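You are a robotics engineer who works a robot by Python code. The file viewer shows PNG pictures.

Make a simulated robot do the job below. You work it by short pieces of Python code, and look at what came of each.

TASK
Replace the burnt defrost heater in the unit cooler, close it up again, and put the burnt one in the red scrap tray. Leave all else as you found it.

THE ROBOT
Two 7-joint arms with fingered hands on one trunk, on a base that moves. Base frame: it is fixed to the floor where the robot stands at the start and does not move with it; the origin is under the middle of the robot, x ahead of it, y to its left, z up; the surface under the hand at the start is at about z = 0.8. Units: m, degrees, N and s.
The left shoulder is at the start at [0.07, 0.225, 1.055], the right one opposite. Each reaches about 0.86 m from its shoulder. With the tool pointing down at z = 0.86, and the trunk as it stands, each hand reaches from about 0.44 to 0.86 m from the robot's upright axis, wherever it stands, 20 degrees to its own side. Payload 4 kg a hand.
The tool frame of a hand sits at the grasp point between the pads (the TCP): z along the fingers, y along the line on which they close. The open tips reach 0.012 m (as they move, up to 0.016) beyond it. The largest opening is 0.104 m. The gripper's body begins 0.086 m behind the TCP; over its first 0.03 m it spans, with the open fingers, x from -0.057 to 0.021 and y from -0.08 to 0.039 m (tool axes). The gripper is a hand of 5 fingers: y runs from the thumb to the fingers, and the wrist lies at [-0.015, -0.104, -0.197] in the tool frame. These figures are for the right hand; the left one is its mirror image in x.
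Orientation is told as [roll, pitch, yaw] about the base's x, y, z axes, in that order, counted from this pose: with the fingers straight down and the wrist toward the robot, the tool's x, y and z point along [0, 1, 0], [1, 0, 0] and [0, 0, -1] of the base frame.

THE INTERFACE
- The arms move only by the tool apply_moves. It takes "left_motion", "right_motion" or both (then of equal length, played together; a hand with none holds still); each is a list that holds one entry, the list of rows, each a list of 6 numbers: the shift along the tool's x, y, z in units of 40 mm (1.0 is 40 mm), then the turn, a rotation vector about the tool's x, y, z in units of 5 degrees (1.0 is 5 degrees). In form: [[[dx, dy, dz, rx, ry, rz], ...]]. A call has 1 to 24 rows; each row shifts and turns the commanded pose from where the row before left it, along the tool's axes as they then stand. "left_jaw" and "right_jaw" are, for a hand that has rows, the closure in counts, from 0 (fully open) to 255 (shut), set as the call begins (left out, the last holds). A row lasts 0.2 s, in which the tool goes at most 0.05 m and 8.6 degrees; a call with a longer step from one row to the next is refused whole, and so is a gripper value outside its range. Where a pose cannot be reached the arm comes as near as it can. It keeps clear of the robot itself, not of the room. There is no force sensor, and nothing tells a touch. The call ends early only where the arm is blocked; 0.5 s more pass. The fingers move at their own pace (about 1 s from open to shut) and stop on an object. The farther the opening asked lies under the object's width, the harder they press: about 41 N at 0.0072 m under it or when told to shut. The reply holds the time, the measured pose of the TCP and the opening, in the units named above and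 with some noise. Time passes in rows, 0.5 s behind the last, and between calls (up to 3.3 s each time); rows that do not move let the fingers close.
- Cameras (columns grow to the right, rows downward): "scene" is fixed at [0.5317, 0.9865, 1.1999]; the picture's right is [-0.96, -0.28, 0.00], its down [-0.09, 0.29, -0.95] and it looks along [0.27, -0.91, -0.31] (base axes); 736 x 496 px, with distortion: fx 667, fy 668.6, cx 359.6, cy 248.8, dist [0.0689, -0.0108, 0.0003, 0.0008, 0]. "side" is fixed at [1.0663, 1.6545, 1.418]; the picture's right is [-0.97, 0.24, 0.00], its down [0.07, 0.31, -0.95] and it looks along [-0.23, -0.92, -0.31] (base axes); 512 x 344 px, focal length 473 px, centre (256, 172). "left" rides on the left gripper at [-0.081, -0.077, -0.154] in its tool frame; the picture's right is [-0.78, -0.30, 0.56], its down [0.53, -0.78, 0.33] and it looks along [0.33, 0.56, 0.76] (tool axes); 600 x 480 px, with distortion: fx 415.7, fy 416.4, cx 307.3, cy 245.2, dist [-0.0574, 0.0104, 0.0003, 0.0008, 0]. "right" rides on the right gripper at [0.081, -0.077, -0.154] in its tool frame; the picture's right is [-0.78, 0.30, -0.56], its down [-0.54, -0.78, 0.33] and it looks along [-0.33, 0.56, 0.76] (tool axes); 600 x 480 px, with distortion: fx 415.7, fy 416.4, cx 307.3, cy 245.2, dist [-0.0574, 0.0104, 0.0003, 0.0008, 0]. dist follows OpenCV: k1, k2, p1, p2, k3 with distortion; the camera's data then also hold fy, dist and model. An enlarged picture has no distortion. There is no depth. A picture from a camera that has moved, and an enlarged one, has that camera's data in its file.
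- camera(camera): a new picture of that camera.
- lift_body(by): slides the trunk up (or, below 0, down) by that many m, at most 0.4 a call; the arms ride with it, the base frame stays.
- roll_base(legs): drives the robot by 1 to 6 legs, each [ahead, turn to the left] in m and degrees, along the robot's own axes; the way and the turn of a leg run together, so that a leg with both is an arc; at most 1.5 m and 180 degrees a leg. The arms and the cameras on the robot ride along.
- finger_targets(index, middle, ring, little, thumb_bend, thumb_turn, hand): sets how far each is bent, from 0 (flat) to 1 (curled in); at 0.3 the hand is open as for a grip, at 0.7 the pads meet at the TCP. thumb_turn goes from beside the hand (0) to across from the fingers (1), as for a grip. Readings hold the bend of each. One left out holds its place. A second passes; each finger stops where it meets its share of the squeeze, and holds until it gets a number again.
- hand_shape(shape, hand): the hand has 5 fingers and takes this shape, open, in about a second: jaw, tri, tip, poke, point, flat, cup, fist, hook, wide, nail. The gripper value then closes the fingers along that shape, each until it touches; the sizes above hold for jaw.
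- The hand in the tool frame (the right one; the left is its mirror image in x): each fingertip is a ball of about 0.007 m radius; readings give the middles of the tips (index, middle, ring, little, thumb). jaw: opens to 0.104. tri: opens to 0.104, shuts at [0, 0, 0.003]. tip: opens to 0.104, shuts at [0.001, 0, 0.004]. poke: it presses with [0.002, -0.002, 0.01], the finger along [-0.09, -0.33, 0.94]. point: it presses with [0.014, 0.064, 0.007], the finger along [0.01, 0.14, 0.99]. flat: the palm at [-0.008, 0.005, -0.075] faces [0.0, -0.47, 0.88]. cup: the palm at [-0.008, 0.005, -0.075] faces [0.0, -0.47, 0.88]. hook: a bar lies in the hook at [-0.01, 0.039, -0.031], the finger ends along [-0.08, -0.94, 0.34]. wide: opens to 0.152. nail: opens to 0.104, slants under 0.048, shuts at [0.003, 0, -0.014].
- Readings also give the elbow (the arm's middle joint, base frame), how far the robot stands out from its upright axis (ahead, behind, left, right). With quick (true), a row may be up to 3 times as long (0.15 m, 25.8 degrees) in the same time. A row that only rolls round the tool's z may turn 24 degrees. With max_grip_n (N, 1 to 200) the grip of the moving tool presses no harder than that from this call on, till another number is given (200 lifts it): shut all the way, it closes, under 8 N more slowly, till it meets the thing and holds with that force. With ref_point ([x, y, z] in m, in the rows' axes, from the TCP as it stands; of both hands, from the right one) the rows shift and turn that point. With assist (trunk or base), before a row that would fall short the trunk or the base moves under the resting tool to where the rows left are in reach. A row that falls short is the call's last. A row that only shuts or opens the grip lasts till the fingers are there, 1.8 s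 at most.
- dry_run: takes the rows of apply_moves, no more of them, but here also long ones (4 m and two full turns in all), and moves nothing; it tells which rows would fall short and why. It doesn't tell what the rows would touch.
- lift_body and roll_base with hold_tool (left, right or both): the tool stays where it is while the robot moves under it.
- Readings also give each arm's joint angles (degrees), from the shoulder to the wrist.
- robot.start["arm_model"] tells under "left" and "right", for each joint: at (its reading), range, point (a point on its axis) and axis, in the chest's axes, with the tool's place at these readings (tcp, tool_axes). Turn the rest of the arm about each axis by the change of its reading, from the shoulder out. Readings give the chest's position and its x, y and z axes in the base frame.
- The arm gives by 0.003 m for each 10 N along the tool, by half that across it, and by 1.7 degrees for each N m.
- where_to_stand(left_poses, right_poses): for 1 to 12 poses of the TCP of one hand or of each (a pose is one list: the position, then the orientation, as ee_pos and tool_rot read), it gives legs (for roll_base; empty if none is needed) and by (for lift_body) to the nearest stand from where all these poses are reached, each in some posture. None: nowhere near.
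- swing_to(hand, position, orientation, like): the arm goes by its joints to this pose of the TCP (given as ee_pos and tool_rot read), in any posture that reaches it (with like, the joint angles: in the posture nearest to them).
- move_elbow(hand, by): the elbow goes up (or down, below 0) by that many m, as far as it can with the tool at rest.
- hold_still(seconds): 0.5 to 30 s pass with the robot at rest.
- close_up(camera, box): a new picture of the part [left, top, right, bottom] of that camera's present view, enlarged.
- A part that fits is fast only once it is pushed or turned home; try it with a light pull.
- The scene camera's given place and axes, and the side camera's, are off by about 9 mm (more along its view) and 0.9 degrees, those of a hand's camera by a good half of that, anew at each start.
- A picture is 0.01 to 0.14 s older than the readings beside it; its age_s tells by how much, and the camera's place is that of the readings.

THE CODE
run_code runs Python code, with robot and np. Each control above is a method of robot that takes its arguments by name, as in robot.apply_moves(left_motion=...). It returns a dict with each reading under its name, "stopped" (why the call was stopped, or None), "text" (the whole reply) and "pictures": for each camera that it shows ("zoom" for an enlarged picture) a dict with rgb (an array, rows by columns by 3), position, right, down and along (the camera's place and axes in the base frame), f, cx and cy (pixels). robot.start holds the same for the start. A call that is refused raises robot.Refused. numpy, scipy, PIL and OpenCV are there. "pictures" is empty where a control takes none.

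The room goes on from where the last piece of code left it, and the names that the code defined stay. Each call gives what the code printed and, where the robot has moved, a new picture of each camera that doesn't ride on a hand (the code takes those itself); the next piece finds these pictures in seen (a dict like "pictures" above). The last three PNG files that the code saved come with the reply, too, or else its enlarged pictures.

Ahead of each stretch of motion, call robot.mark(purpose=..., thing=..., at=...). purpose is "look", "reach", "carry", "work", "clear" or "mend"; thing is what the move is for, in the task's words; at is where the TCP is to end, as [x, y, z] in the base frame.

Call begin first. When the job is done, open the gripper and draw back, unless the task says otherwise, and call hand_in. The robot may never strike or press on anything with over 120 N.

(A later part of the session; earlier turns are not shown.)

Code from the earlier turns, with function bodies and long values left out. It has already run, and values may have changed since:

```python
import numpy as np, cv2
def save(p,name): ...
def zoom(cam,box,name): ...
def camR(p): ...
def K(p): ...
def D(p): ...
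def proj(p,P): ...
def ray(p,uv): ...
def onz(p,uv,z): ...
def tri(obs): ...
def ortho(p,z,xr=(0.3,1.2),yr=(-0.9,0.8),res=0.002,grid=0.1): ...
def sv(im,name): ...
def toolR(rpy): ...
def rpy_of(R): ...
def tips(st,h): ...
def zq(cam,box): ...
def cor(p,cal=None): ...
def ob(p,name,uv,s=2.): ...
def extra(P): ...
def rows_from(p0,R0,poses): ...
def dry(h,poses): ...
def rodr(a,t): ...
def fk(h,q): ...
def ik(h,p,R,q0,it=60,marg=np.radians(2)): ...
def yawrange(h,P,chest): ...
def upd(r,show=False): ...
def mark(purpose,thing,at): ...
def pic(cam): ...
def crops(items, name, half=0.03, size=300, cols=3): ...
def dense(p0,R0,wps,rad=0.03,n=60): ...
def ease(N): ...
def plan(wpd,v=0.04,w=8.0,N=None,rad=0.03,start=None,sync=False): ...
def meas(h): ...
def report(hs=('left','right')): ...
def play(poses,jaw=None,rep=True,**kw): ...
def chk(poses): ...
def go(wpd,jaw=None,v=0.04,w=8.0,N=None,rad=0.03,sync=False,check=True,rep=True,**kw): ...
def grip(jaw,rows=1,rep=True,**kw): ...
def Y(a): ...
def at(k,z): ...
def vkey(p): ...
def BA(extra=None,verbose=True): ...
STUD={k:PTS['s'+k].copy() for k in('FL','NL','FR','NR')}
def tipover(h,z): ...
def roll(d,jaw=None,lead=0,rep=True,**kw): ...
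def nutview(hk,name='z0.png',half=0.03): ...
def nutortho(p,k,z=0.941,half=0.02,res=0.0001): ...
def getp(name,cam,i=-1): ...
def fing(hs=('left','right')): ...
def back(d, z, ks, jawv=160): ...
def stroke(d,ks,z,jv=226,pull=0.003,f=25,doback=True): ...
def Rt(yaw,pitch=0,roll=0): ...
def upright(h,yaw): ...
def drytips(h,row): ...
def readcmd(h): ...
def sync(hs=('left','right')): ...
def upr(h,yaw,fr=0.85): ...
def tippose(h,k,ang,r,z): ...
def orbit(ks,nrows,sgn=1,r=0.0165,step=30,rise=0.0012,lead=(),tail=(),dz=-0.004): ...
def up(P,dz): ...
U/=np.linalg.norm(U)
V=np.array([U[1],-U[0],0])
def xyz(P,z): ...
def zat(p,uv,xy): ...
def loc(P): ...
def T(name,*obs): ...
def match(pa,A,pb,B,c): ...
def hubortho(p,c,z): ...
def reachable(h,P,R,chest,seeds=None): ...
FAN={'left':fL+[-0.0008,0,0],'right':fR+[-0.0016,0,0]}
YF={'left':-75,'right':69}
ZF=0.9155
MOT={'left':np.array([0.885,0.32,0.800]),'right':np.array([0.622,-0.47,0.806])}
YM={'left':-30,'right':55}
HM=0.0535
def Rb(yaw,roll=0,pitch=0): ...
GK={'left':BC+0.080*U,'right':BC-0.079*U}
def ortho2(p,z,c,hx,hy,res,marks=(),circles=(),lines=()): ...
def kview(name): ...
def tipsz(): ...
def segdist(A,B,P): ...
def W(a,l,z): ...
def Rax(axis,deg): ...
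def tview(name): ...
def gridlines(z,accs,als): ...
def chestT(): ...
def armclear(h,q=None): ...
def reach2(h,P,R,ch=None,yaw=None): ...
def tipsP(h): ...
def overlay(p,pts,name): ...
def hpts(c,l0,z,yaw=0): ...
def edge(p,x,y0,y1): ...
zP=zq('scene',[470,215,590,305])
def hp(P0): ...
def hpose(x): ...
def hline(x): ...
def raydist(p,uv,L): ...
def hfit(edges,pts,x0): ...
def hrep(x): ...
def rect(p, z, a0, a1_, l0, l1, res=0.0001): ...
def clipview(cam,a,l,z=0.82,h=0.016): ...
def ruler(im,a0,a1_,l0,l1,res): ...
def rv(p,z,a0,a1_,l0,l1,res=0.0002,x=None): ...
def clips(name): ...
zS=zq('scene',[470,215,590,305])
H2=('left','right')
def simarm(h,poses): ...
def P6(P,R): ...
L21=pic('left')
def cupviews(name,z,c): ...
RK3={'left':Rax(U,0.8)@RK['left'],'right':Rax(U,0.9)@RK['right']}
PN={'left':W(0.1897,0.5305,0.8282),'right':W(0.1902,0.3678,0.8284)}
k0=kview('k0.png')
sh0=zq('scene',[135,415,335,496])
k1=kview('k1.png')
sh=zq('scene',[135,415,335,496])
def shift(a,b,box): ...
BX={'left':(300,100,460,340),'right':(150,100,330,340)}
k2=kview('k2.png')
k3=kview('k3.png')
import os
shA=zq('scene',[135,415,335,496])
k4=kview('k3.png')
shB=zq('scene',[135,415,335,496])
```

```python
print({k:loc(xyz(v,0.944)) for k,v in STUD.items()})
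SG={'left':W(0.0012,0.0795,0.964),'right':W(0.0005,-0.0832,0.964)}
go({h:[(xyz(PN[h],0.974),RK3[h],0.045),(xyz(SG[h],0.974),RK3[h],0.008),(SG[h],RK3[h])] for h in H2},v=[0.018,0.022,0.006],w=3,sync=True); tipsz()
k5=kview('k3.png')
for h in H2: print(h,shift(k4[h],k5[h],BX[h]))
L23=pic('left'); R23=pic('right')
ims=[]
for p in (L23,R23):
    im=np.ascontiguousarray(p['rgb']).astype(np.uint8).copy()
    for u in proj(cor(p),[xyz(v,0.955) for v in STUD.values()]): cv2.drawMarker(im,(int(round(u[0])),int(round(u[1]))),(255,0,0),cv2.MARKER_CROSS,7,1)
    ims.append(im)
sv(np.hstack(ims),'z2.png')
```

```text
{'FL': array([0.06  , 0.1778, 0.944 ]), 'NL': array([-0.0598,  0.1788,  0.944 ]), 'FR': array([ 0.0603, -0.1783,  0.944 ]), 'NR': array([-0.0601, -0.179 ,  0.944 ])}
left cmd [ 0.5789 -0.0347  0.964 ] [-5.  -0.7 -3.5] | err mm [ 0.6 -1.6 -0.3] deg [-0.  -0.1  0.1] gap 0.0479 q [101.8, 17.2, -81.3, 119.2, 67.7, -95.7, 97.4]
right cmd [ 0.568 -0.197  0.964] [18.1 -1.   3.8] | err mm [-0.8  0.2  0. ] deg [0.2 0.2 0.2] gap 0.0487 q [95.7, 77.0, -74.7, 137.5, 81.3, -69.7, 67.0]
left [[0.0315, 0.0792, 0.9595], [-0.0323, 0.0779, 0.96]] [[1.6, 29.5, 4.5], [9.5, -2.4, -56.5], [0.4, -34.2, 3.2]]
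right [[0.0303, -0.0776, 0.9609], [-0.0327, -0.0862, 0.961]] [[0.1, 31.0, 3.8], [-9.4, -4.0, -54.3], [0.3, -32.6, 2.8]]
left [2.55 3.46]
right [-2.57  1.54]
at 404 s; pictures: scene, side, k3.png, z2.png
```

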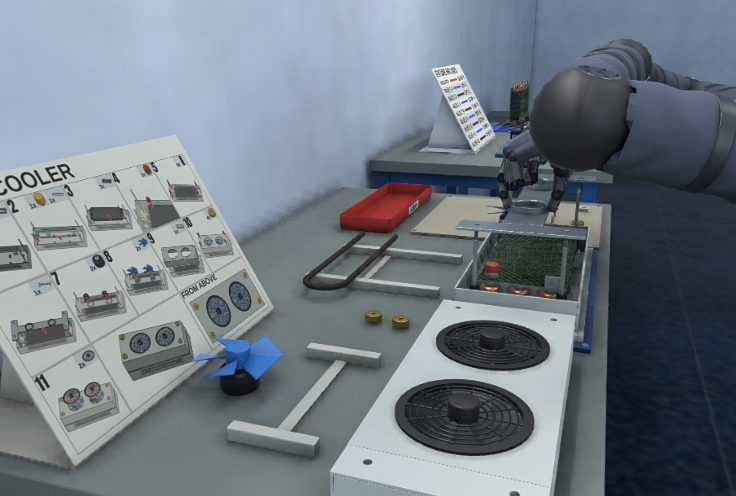

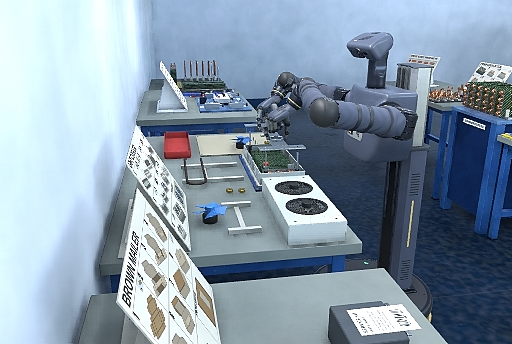

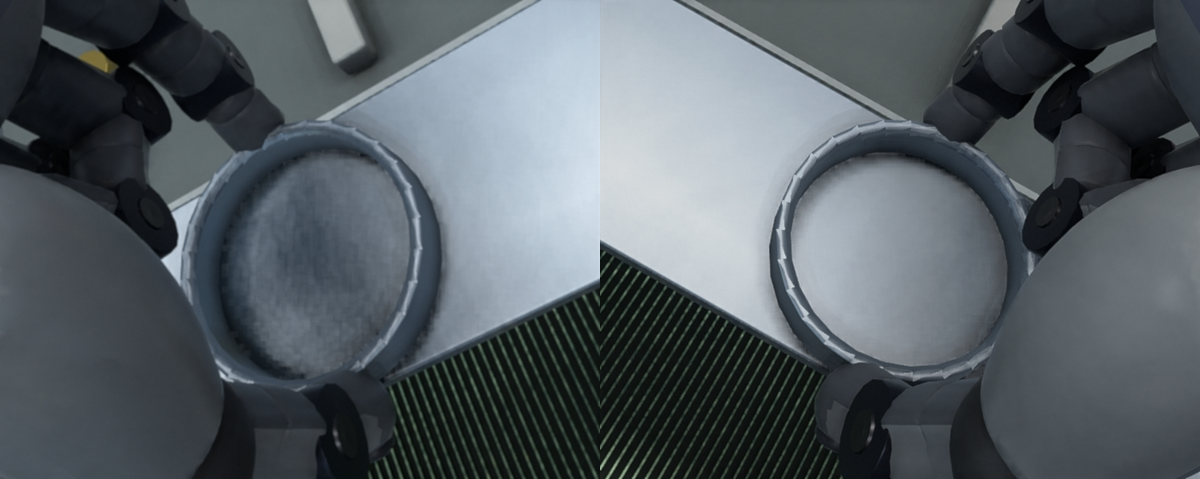

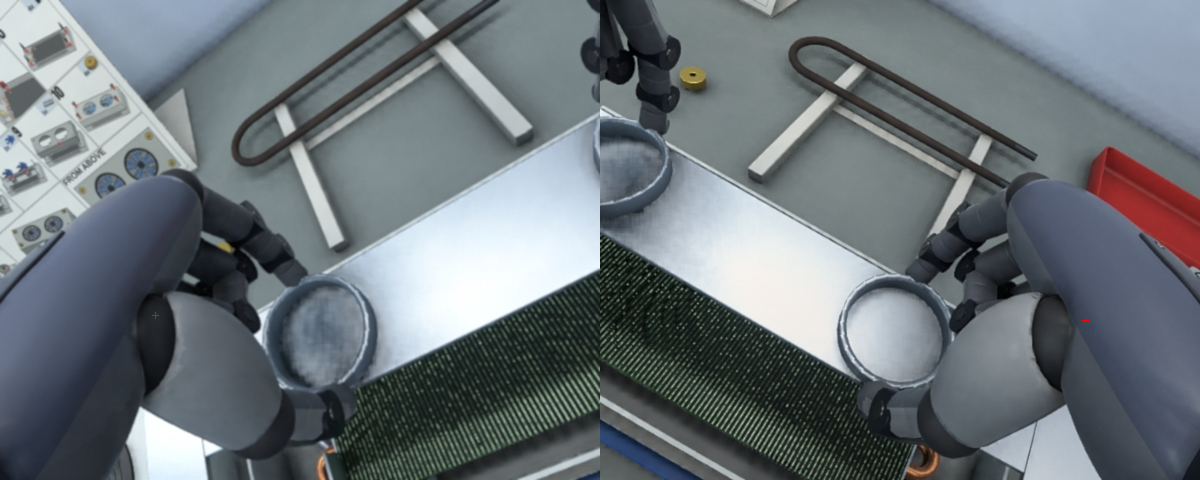

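```python
s1=zq('scene',[450,205,600,250]); s2=zq('side',[225,130,315,165]); save(s1,'s1.png'); save(s2,'s2.png')
s3=zq('scene',[490,165,610,225]); save(s3,'s3.png')
for p in (s1,s2,s3): print([np.round(proj(cor(p),[xyz(v,0.944),xyz(v,0.955)]),1).tolist() for v in STUD.values()])
```

```text
[[[128.9, 255.0], [130.6, 217.4]], [[568.9, 292.8], [572.3, 253.7]], [[302.5, 16.4], [304.2, -12.2]], [[634.9, 35.7], [637.6, 6.2]]]
[[[231.1, 185.0], [231.2, 168.4]], [[413.1, 176.9], [413.6, 160.5]], [[141.2, 58.9], [141.1, 44.7]], [[295.1, 52.7], [295.3, 38.7]]]
[[[-85.6, 457.4], [-83.5, 410.2]], [[466.1, 504.8], [470.3, 455.7]], [[132.1, 158.2], [134.2, 122.3]], [[548.8, 182.4], [552.1, 145.3]]]
at 404 s; pictures: s1.png, s2.png, s3.png
```

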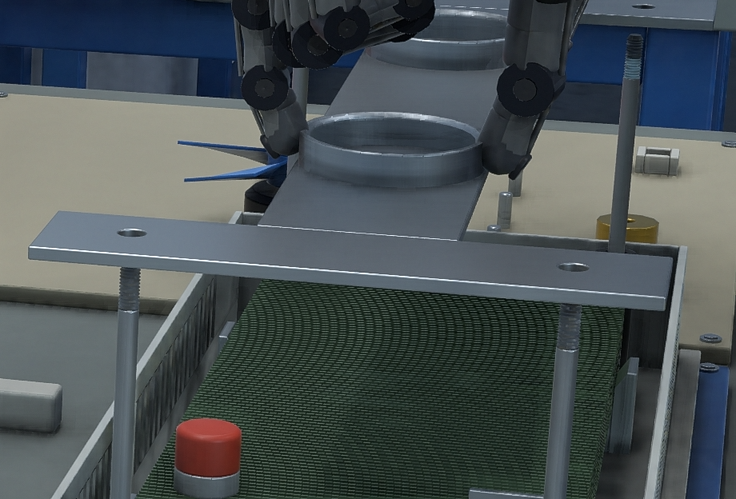

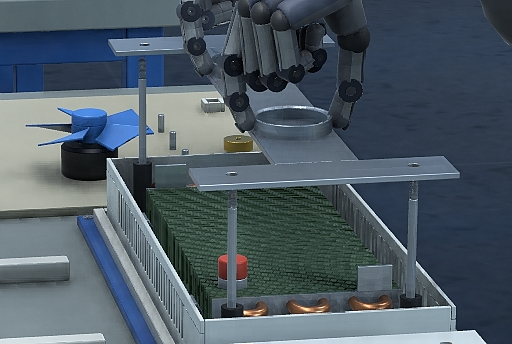

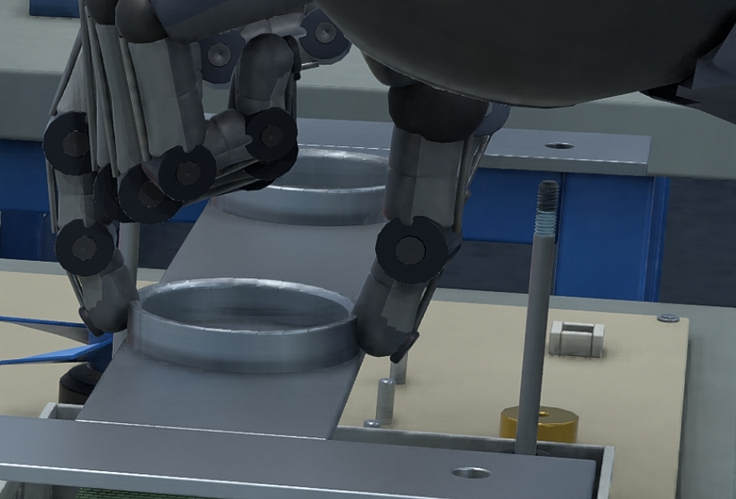

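```python
def corner(cam,k,zc=0.948,half=0.016):
    p=cor(pic(cam)); P=xyz(STUD[k],zc); uv=proj(p,P)[0]; Hh,Ww=p['rgb'].shape[:2]; w=Ww/12.; h_=Hh/12.
    q=zq(cam,[int(uv[0]-w),int(uv[1]-h_),int(uv[0]+w),int(uv[1]+h_)]); c=cor(q); u=proj(c,P)[0]; d=np.linalg.norm(P-c['position'])
    # resample: 20 px per mm-ish view centred on the stud axis, 0.1 mm per px
    e=np.array([0,0,1.]); n=(P-c['position']); n/=np.linalg.norm(n); r=np.cross(n,e); r/=np.linalg.norm(r); upv=np.cross(r,n)
    a,b=np.meshgrid(np.arange(-150,150)*1e-4,np.arange(150,-250,-1)*1e-4)
    X=P+a[...,None]*r+b[...,None]*upv; m=proj(c,X.reshape(-1,3)).reshape(a.shape+(2,)).astype(np.float32)
    im=cv2.remap(np.asarray(q['rgb']).astype(np.uint8),m[...,0],m[...,1],cv2.INTER_CUBIC)
    im=np.clip((im/255.)**0.7*255,0,255).astype(np.uint8)
    for t in range(0,300,10): cv2.line(im,(t,0),(t,10 if t%50==0 else 4),(255,0,0),1); cv2.line(im,(t,399),(t,389 if t%50==0 else 395),(255,0,0),1)
    for t in range(0,400,10): cv2.line(im,(0,t),(10 if t%50==0 else 4,t),(255,0,0),1)
    cv2.putText(im,cam+' '+k,(15,28),0,0.5,(255,255,0),1)
    return im,(P,r,upv,c['position'])
VIEWS=[('scene','FL'),('scene','NL'),('scene','NR'),('side','FL'),('side','NL'),('side','FR')]
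def corners(name,zc=0.948):
    o=[corner(c,k,zc) for c,k in VIEWS]; sv(np.vstack([np.hstack([x[0] for x in o[:3]]),np.hstack([x[0] for x in o[3:]])]),name); return [x[1] for x in o]
G=corners('c1.png')
sv(np.hstack([rv(L23,0.9515,-0.10,0.04,0.04,0.2,0.0003)[:466,:533],rv(R23,0.9555,-0.10,0.04,-0.2,-0.04,0.0003)[:466,:533]]),'c2.png')
```

```text
at 404 s; pictures: c1.png, c2.png
```

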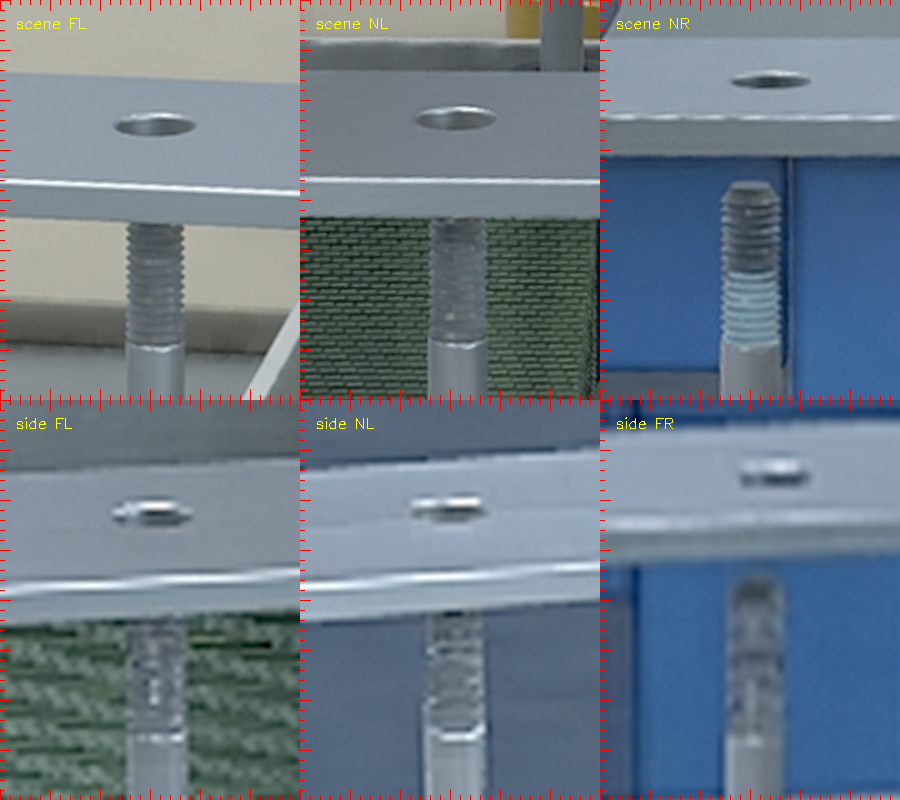

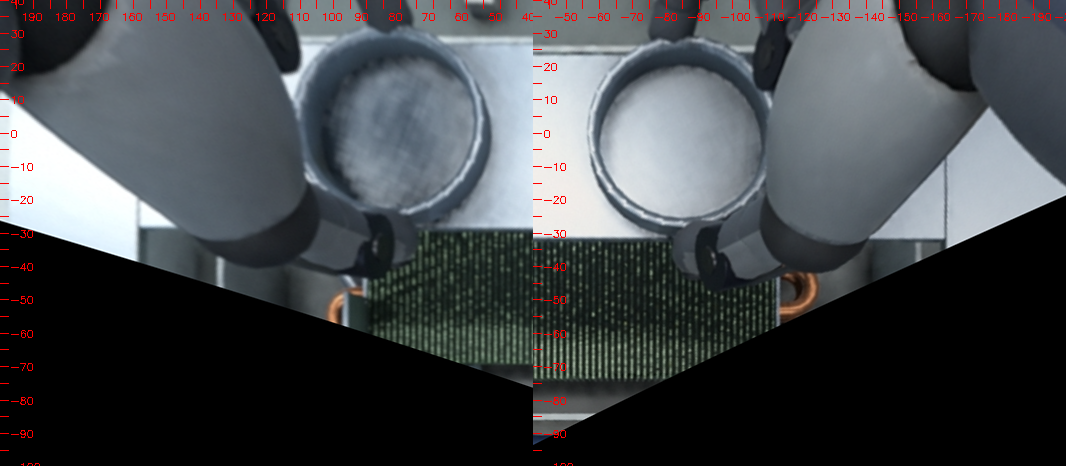

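```python
for p,zr_,pts_,zp,zc in ((L23,0.9515,((-0.033,0.1583),(-0.055,0.0897)),0.9532,0.8553),(R23,0.9555,((-0.033,-0.1636),(-0.06,-0.1132)),0.9548,0.8543)):
    c=cor(p); (e,pl)=[proj(c,W(a,l,zr_))[0] for a,l in pts_]
    print(loc(c['position']),'bar edge',loc(onz(c,e,zp)[0]),'coil plate',loc(onz(c,pl,zc)[0]))
ql=zq('left',[130,400,350,480]); qr=zq('right',[280,400,500,480])
sv(np.hstack([rv(ql,0.8553,-0.08,-0.02,0.11,0.17,0.00012)[:499,:499],rv(qr,0.8543,-0.08,-0.02,-0.17,-0.11,0.00012)[:499,:499]]),'c2.png')
sv(np.hstack([rv(ql,0.9532,-0.06,0.0,0.13,0.19,0.00012)[:499,:499],rv(qr,0.9548,-0.06,0.0,-0.19,-0.13,0.00012)[:499,:499]]),'c3.png')
```

```text
[-0.0745  0.0125  1.1219] bar edge [-0.0334  0.1568  0.9532] coil plate [-0.044   0.1333  0.8553]
[-0.0835 -0.0675  1.1393] bar edge [-0.0328 -0.164   0.9548] coil plate [-0.047  -0.1384  0.8543]
at 404 s; pictures: c2.png, c3.png
```

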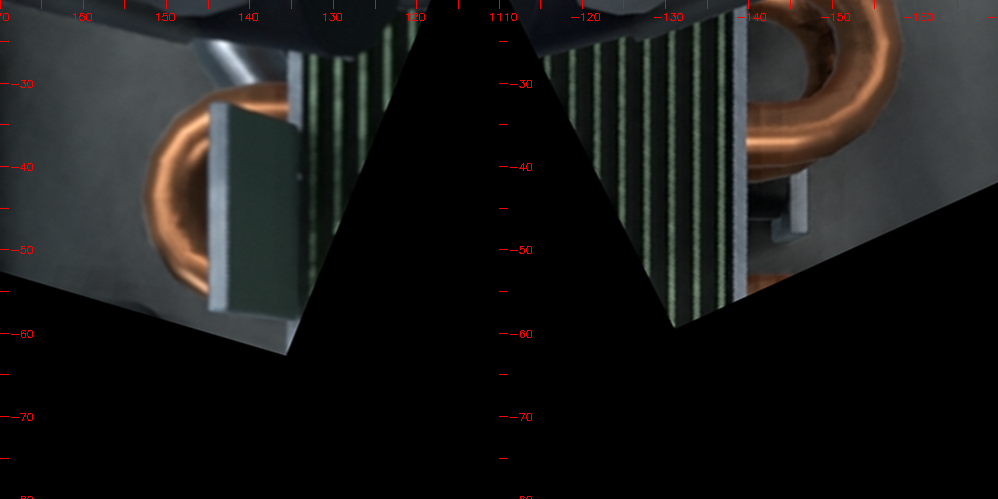

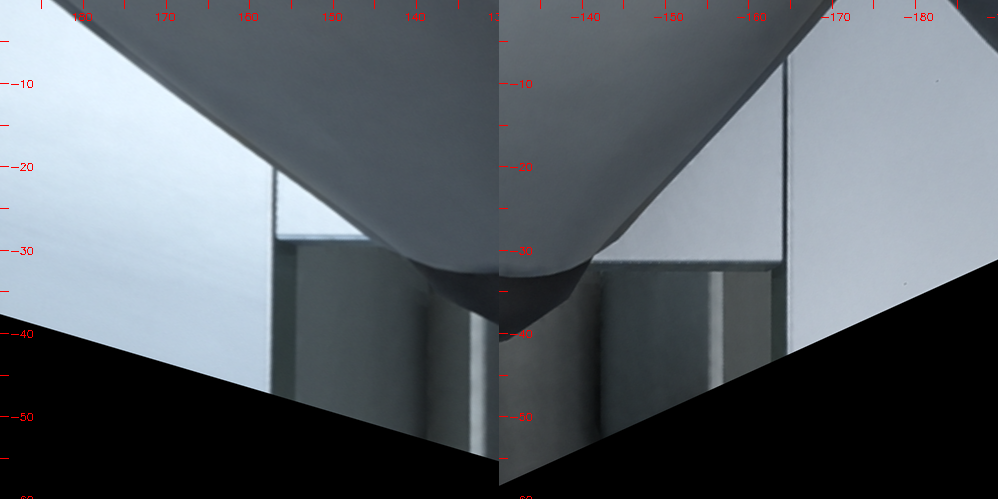

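```python
SG={'left':SG['left']+0.0003*V+0.0015*U,'right':SG['right']+0.0015*V+0.0015*U-[0,0,0.0015]}
RK4={h:Rax([0,0,1],0.4)@RK3[h] for h in H2}
play({h:[(SG[h],RK4[h])] for h in H2}); G=corners('c1.png'); k6=kview('k3.png')
for h in H2: print(h,shift(k5[h],k6[h],BX[h]))
```

```text
left cmd [ 0.5793 -0.0332  0.964 ] [-5.  -0.7 -3.1] | err mm [ 0.4 -0.5 -0.4] deg [-0.  -0.1  0.1] gap 0.0481 q [101.9, 17.4, -81.2, 119.4, 67.8, -96.0, 97.8]
right cmd [ 0.5696 -0.1956  0.9625] [18.1 -1.   4.2] | err mm [-1.7 -0.9 -1. ] deg [0.1 0.2 0. ] gap 0.0472 q [95.2, 76.6, -74.9, 137.2, 80.9, -69.4, 66.8]
left [ 0.65 -1.62]
right [ 1.66 -1.16]
at 405 s; pictures: scene, side, c1.png, k3.png
```

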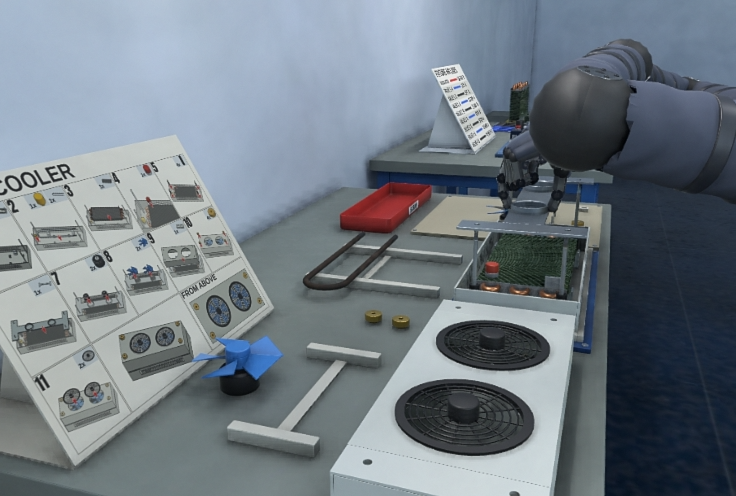

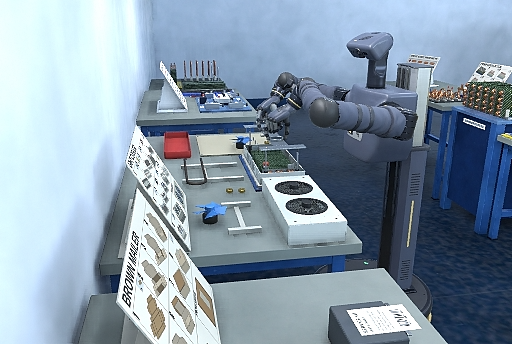

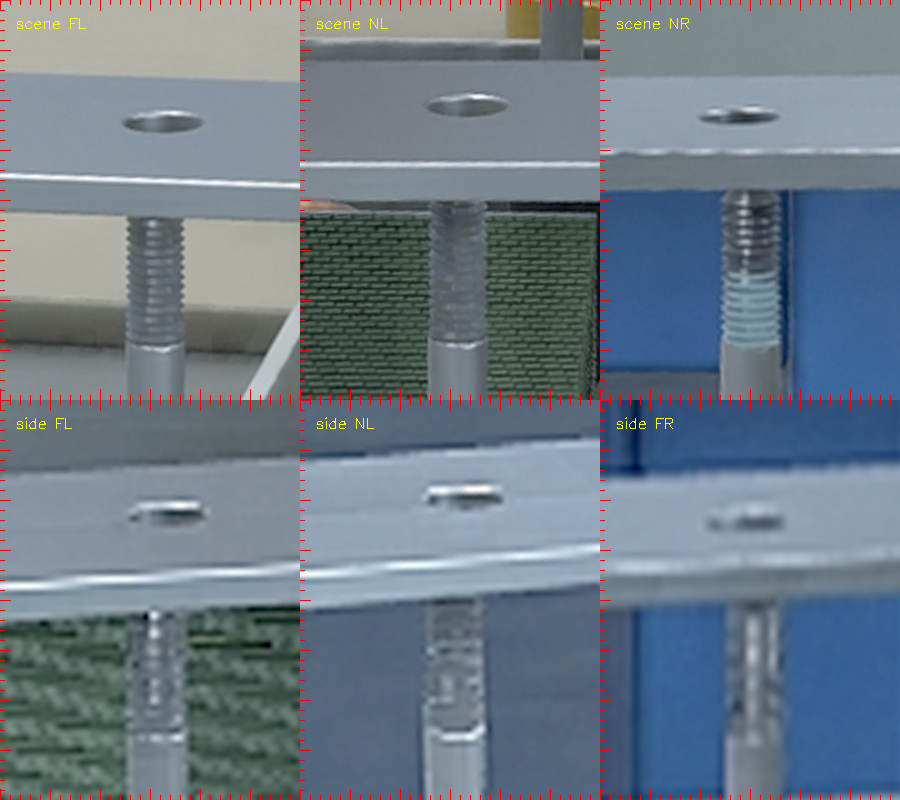

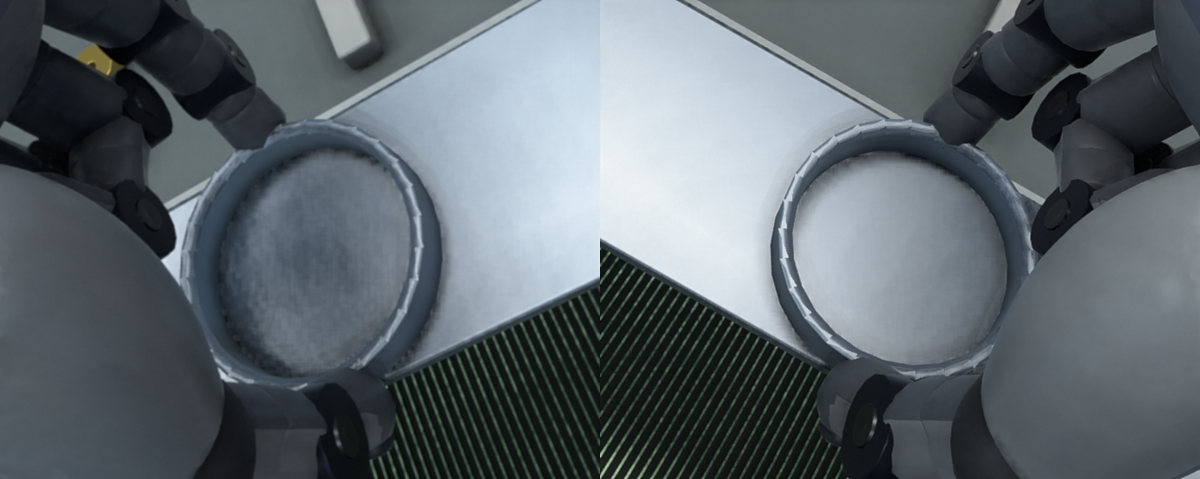

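```python
SG={'left':SG['left']+0.0003*V,'right':SG['right']-0.0004*V}
RK4={h:Rax([0,0,1],0.25)@RK3[h] for h in H2}
play({h:[(up(SG[h],-d),RK4[h]) for d in (0.0005,0.002,0.004,0.007,0.010)] for h in H2}); G=corners('c1.png',0.94); k7=kview('k3.png')
for h in H2: print(h,shift(k6[h],k7[h],BX[h]))
```

```text
left cmd [ 0.5796 -0.0332  0.954 ] [-5.  -0.7 -3.2] | err mm [-0.9 -1.2 -1.7] deg [-0.  -0.1  0.2] gap 0.0477 q [100.9, 17.3, -82.2, 119.8, 66.4, -95.6, 98.3]
right cmd [ 0.5692 -0.1956  0.9525] [18.1 -1.   4. ] | err mm [-0.6 -0.1 -0.8] deg [0.1 0.2 0.2] gap 0.048 q [93.9, 77.0, -75.6, 137.8, 79.0, -68.2, 67.2]
left [-0.31  3.98]
right [1.3  2.65]
at 406 s; pictures: scene, side, c1.png, k3.png
```

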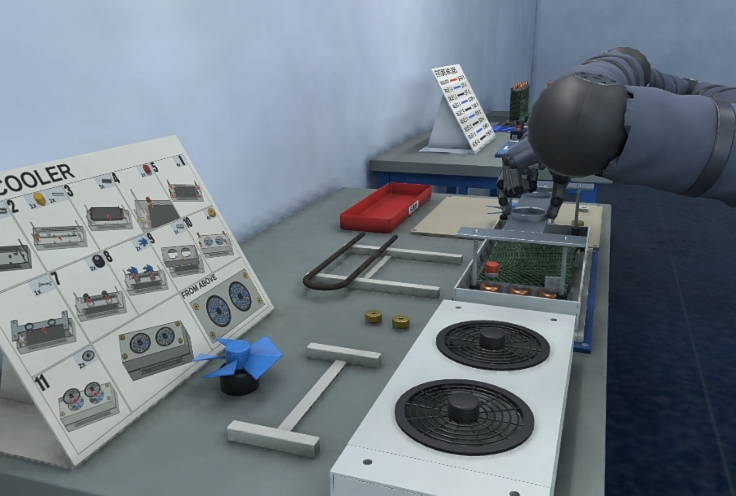

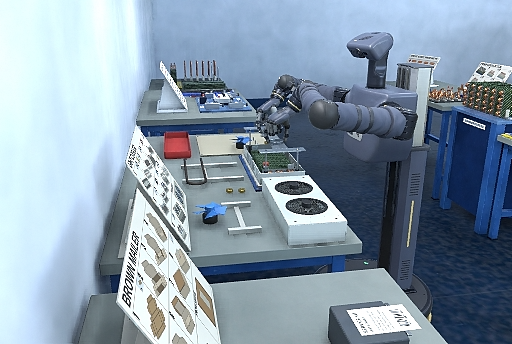

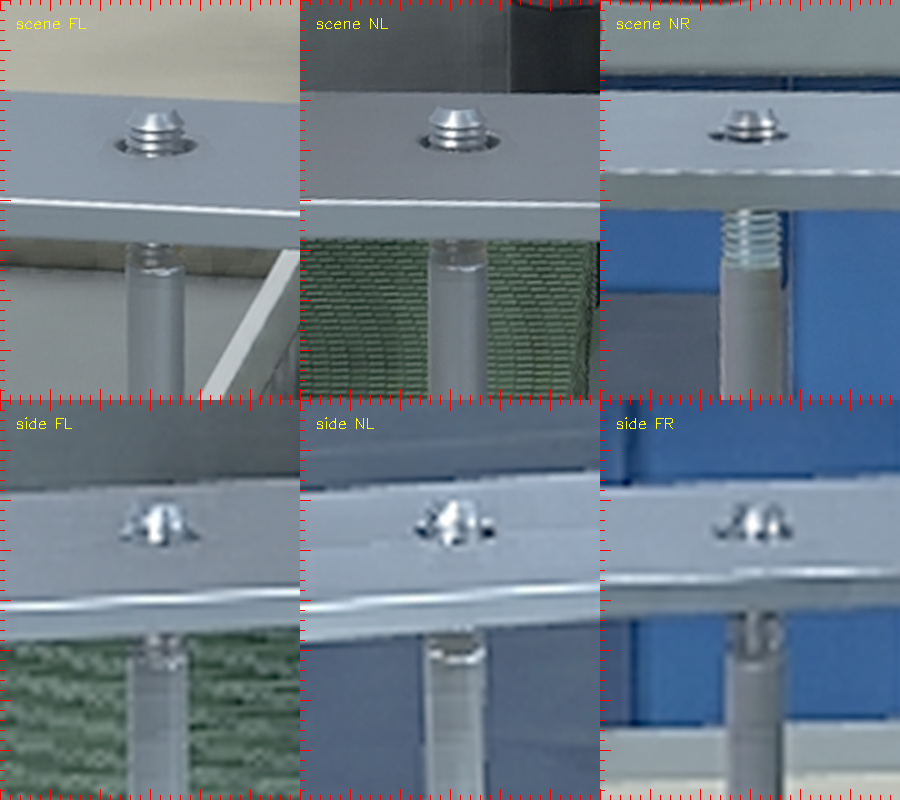

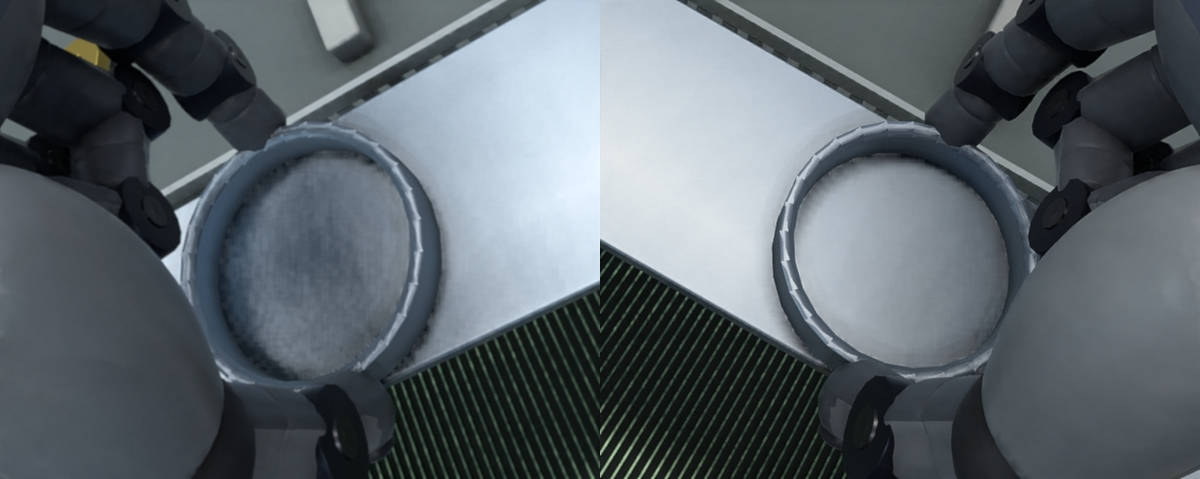

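```python
SE={'left':xyz(SG['left'],0.8790),'right':xyz(SG['right'],0.8775)}
mark('carry','bracket',SE['right'])
go({h:[(up(SE[h],0.008),RK4[h],0.002),(SE[h],RK4[h])] for h in H2},v=[0.011,0.004],w=3,sync=True); tipsz()
k8=kview('k3.png')
for h in H2: print(h,shift(k7[h],k8[h],BX[h]))
G=corners('c1.png',0.868)
```

```text
left cmd [ 0.5796 -0.0332  0.879 ] [-5.  -0.7 -3.2] | err mm [ 0.7 -0.6 -0.3] deg [-0.1 -0.   0.2] gap 0.0477 q [93.3, 17.4, -90.4, 122.3, 55.0, -92.0, 102.5]
right cmd [ 0.5692 -0.1956  0.8775] [18.1 -1.   4. ] | err mm [ 0.6  0.3 -0.3] deg [0.1 0.2 0.2] gap 0.048 q [82.4, 78.7, -82.0, 140.1, 62.7, -58.8, 71.0]
left [[0.0328, 0.08, 0.8746], [-0.0304, 0.0802, 0.8752]] [[-0.4, 30.2, 4.5], [9.2, -1.8, -57.9], [0.3, -33.0, 3.1]]
right [[0.0327, -0.0766, 0.8731], [-0.0302, -0.0846, 0.8742]] [[-0.9, 30.8, 4.5], [-8.8, -1.8, -57.3], [0.3, -32.6, 2.8]]
left [-0.58 -1.61]
right [1.08 1.34]
at 409 s; pictures: scene, side, k3.png, c1.png
```

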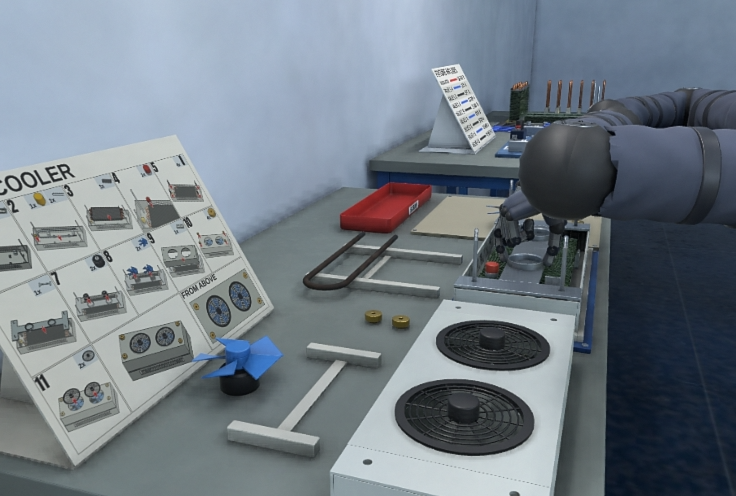

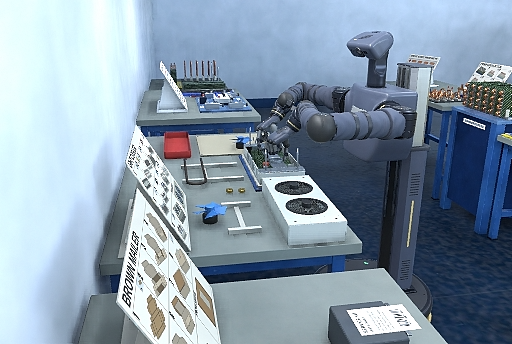

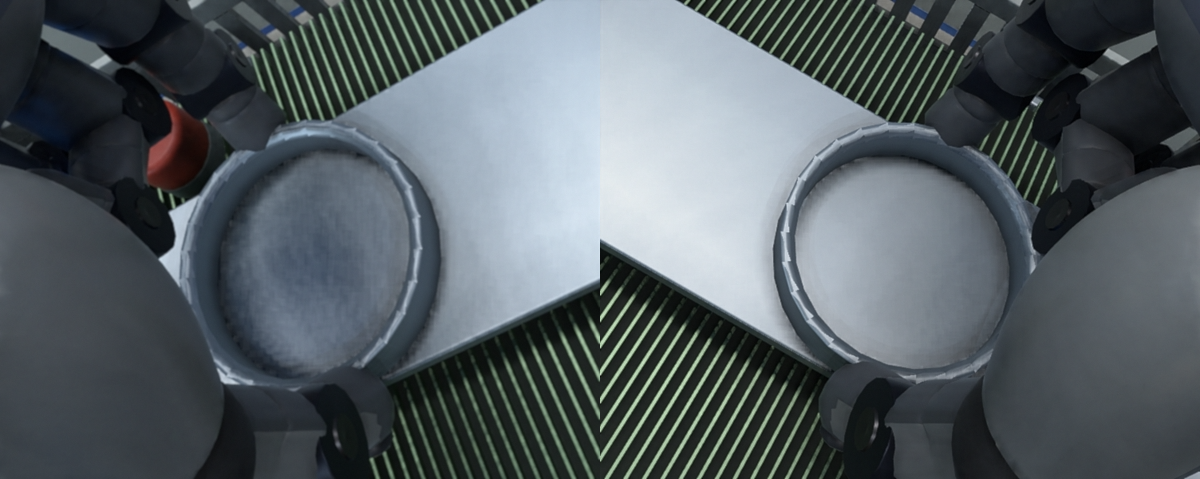

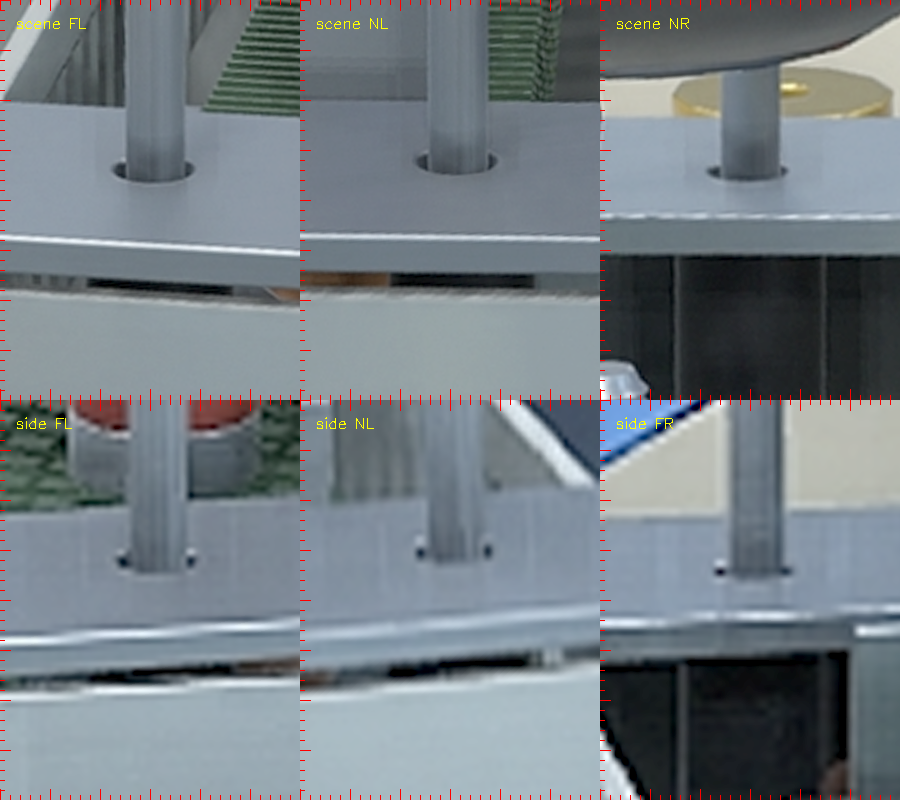

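```python
print(YM,HM,YF,ZF,FAN,MOT)
mark('clear','bracket',xyz(SE['right'],0.975))
grip({h:108 for h in H2},rows=1,rep=False)
MH={h:up(MOT[h],0.0535+0.05) for h in H2}
mark('reach','fan motors',MH['left'])
go({'left':[(xyz(SE['left'],0.98),RK4['left'],0.04),(xyz(MH['left']*0.6+SE['left']*0.4,0.98),Y(-20),0.06),(MH['left'],Y(-30))],
    'right':[(xyz(SE['right'],0.98),Rb(10,10,0),0.04),(xyz(MH['right']*0.8+SE['right']*0.2,0.98),Y(45),0.04),(MH['right'],Y(55))]},v=0.04,w=8)
for h in H2: upd(robot.hand_shape(shape='tri',hand=h))
cl=crops([('left',up(MOT['left'],0.0515)),('right',up(MOT['right'],0.0515)),('scene',up(MOT['left'],0.0515)),('side',up(MOT['right'],0.0515))],'m',half=0.05)
```

```text
{'left': -30, 'right': 55} 0.0535 {'left': -75, 'right': 69} 0.9155 {'left': array([ 0.5762, -0.0337,  0.9172]), 'right': array([ 0.5658, -0.1946,  0.9173])} {'left': array([0.885, 0.32 , 0.8  ]), 'right': array([ 0.622, -0.47 ,  0.806])}
left cmd [0.885  0.32   0.9035] [  0.   0. -30.] | err mm [-2.   0.2 -0.7] deg [-0.2  0.   0.1] gap 0.0617 q [88.3, 34.4, -74.4, 42.3, 93.9, -64.9, -26.0]
right cmd [ 0.622  -0.47    0.9095] [ 0.  0. 55.] | err mm [-1.4  0.1  0.1] deg [-0.1 -0.   0.1] gap 0.061 q [82.3, 85.3, -73.6, 86.3, 118.7, -76.6, -54.9]
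left pred [300.1 237.3] mm/px 0.211
right pred [304.4 237.6] mm/px 0.212
scene pred [371.9 253.5] mm/px 0.202
side pred [259.6 176.3] mm/px 0.788
at 416 s; pictures: scene, side, m0.png, m1.png
```

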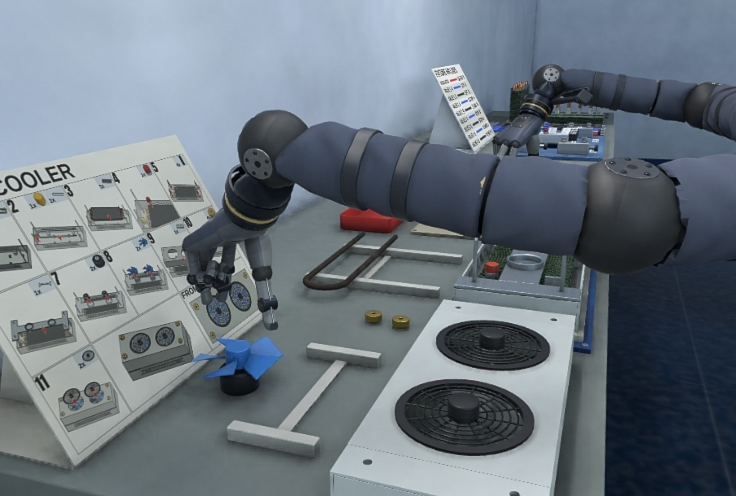

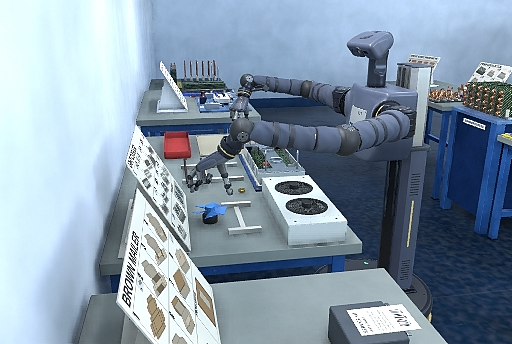

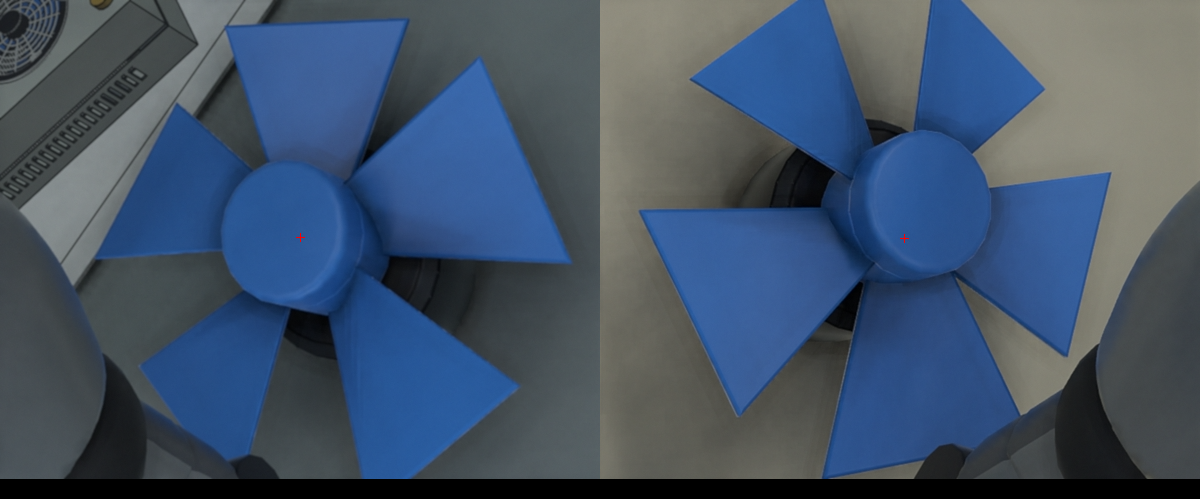

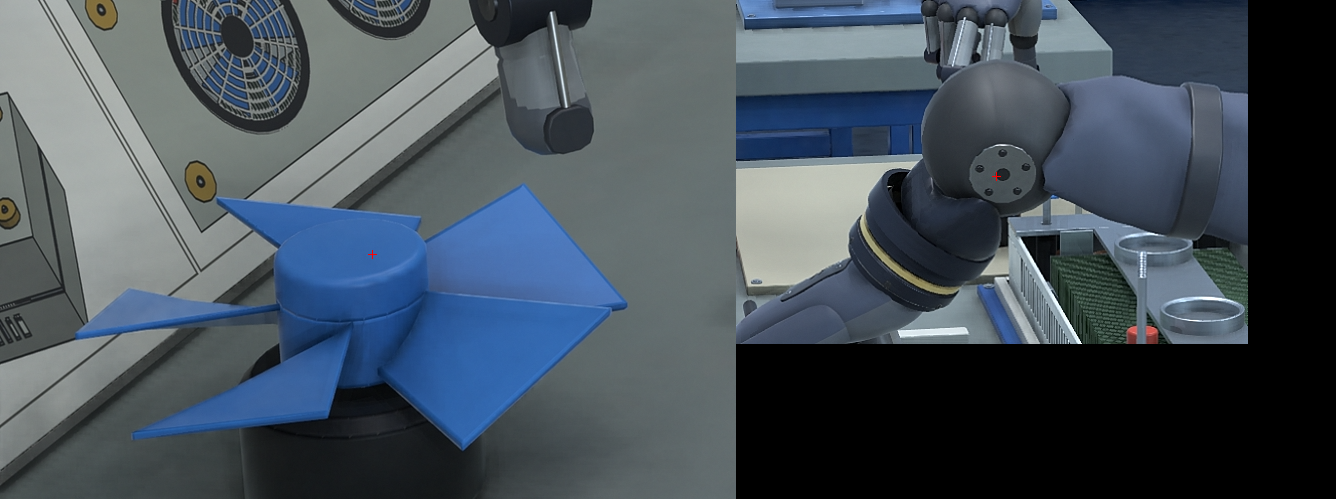

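```python
HL=T('left hub',(cl[0],(283,232)),(cl[2],(351,251)))
HR=onz(cor(cl[1]),(327,200),HL[2]+0.006)[0]; print(HR)
T('right hub',(cl[1],(327,200)),(zP,(311,-20)))
sv(np.hstack([rv(cl[0],HL[2],*(loc(HL)[0]+np.array([-.03,.03])),*(loc(HL)[1]+np.array([-.03,.03])),0.00015)[:399,:399],rv(cl[1],HR[2],*(loc(HR)[0]+np.array([-.03,.03])),*(loc(HR)[1]+np.array([-.03,.03])),0.00015)[:399,:399]]),'c1.png'); print(loc(HL),loc(HR))
print(onz(cor(zS),(0,0),0.85)); T('right hub b',(cl[1],(327,200)),(L21,(166,70)))
```

```text
left hub [0.8888 0.3212 0.8521] local [0.2881 0.4542 0.8521] [array([-0.5, -0.2]), array([0.5, 0.3])]
[ 0.6285 -0.4633  0.8581]
right hub [ 0.6207 -0.4622  0.8499] local [ 0.0698 -0.3445  0.8499] [array([-51. ,   6.8]), array([-23.8, -15.2])]
[0.2881 0.4542 0.8521] [ 0.0776 -0.3451  0.8581]
[[ 0.7202 -0.3796  0.85  ]]
right hub b [ 0.618  -0.4634  0.8618] local [ 0.0671 -0.3459  0.8618] [array([-36.2,   4.7]), array([-5.5,  0.1])]
at 416 s; pictures: c1.png
```

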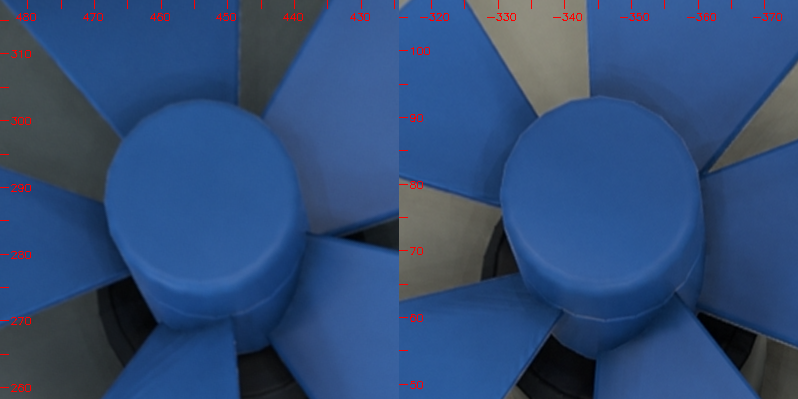

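```python
zz=zq('scene',[440,200,610,315]); T('right hub',(cl[1],(327,200)),(zz,(312,17)))
im=np.ascontiguousarray(L21['rgb']).astype(np.uint8).copy(); u=proj(cor(L21),HR)[0]; print(u)
im=cv2.resize(im[30:130,110:230],None,fx=6,fy=6,interpolation=cv2.INTER_CUBIC); cv2.drawMarker(im,(int((u[0]-110+.5)*6),int((u[1]-30+.5)*6)),(255,0,0),cv2.MARKER_CROSS,11,1); sv(im,'c1.png')
```

```text
right hub [ 0.6284 -0.4634  0.8594] local [ 0.0775 -0.3453  0.8594] [array([ 2.7, -0.4]), array([1. , 0.6])]
[155.758   76.2441]
at 418 s; pictures: c1.png
```

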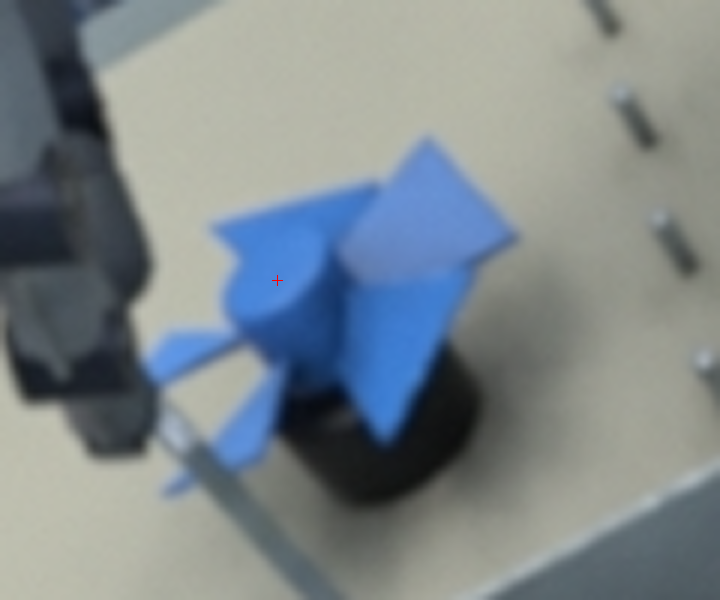

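```python
HR=np.array([0.6284,-0.4634,0.8583]); HL=np.array([0.8888,0.3212,0.8521])
def pol(P,Hc): d=P-Hc; return np.round([np.hypot(*d[:2])*1000,np.degrees(np.arctan2(d[1],d[0])),d[2]*1000],1)
BP={}
for nm,a,b in (('C hi tip',(519,386),(611,311)),('C hi root',(358,270),(427,293)),('B hi tip',(481,58),(524,185)),('B lo tip',(570,263),(626,304)),('C lo root',(330,315),(381,372)),('D hi tip',(240,478),(328,417)),('D lo tip',(140,367),(134,437))):
    X,r=tri([(cor(cl[0]),a),(cor(cl[2]),b)]); BP[nm]=X; print(nm,pol(X,HL),r)
```

```text
C hi tip [  53.1 -176.5   -7.5] [array([1.7, 0.7]), array([-1.5, -0.4])]
C hi root [  14.9 -172.3   -8.1] [array([0.2, 0.1]), array([-0.1, -0.1])]
B hi tip [  53.4 -104.5   -7. ] [array([0.4, 0.1]), array([-0.3, -0.1])]
B lo tip [  53.1 -150.   -18. ] [array([1.5, 0.5]), array([-1.3, -0.3])]
C lo root [ 14.9 132.6 -19.4] [array([1.5, 0.6]), array([-1.6, -0.7])]
D hi tip [ 49.6 110.   -9.8] [array([2.8, 1.3]), array([-3. , -1.4])]
D lo tip [ 53.6  65.2 -18.7] [array([0.8, 0.4]), array([-1. , -0.6])]
at 418 s; pictures: none, as the robot has not moved
```

```python
for uv in ((138,414),(510,173),(91,79)): print('R',pol(onz(cor(cl[1]),uv,HR[2]-0.0075)[0],HR))
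for uv in ((519,386),(481,58),(228,27),(97,258)): print('L',pol(onz(cor(cl[0]),uv,HL[2]-0.0075)[0],HL))
for h,Hc,ys in (('left',HL,(-35,)),('right',HR,(20,40,55,70,90))):
    for y in ys: print(h,y,reach2(h,Hc,Y(y)),reach2(h,xyz(FAN[h],0.917),Y(y)))
for y in (-35,-55,-75): print(y,reach2('left',xyz(FAN['left'],0.917),Y(y)))
```

```text
R [  53.7 -143.4   -7.5]
R [55.5  0.1 -7.5]
R [ 53.7 143.7  -7.5]
L [  52.8 -176.6   -7.5]
L [  53.4 -104.2   -7.5]
L [ 53.7 -33.   -7.5]
L [53.4 38.7 -7.5]
left -35 0.0 0.0
right 20 0.0 0.0
right 40 0.2 0.1
right 55 0.0 0.2
right 70 0.1 0.0
right 90 0.1 0.0
-35 0.0
-55 0.0
-75 0.0
at 418 s; pictures: none, as the robot has not moved
```

```python
YM2={'left':-36,'right':69}; HC={'left':HL,'right':HR}
MG={h:HC[h]-0.001*Y(YM2[h])[:,1]+[0,0,0.0005] for h in H2}
mark('reach','fan motors',MG['left'])
go({h:[(up(MG[h],0.022),Y(YM2[h]),0.005),(MG[h],Y(YM2[h]))] for h in H2},jaw={h:162 for h in H2},v=[0.012,0.008],w=5,sync=True,max_grip_n=20)
k0=kview('k0.png')
```

```text
left cmd [0.888  0.3218 0.8526] [  0.   0. -36.] | err mm [-1.3 -0.3  1.8] deg [ 0.  -0.1 -0.1] gap 0.0375 q [83.6, 30.8, -71.1, 34.0, 96.5, -64.0, -39.4]
right cmd [ 0.628  -0.4643  0.8588] [ 0.  0. 69.] | err mm [-0.5  0.   2.8] deg [ 0.3 -0.2 -0.1] gap 0.0372 q [76.9, 80.2, -74.8, 79.5, 122.9, -79.0, -72.5]
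at 420 s; pictures: scene, side, k0.png
```

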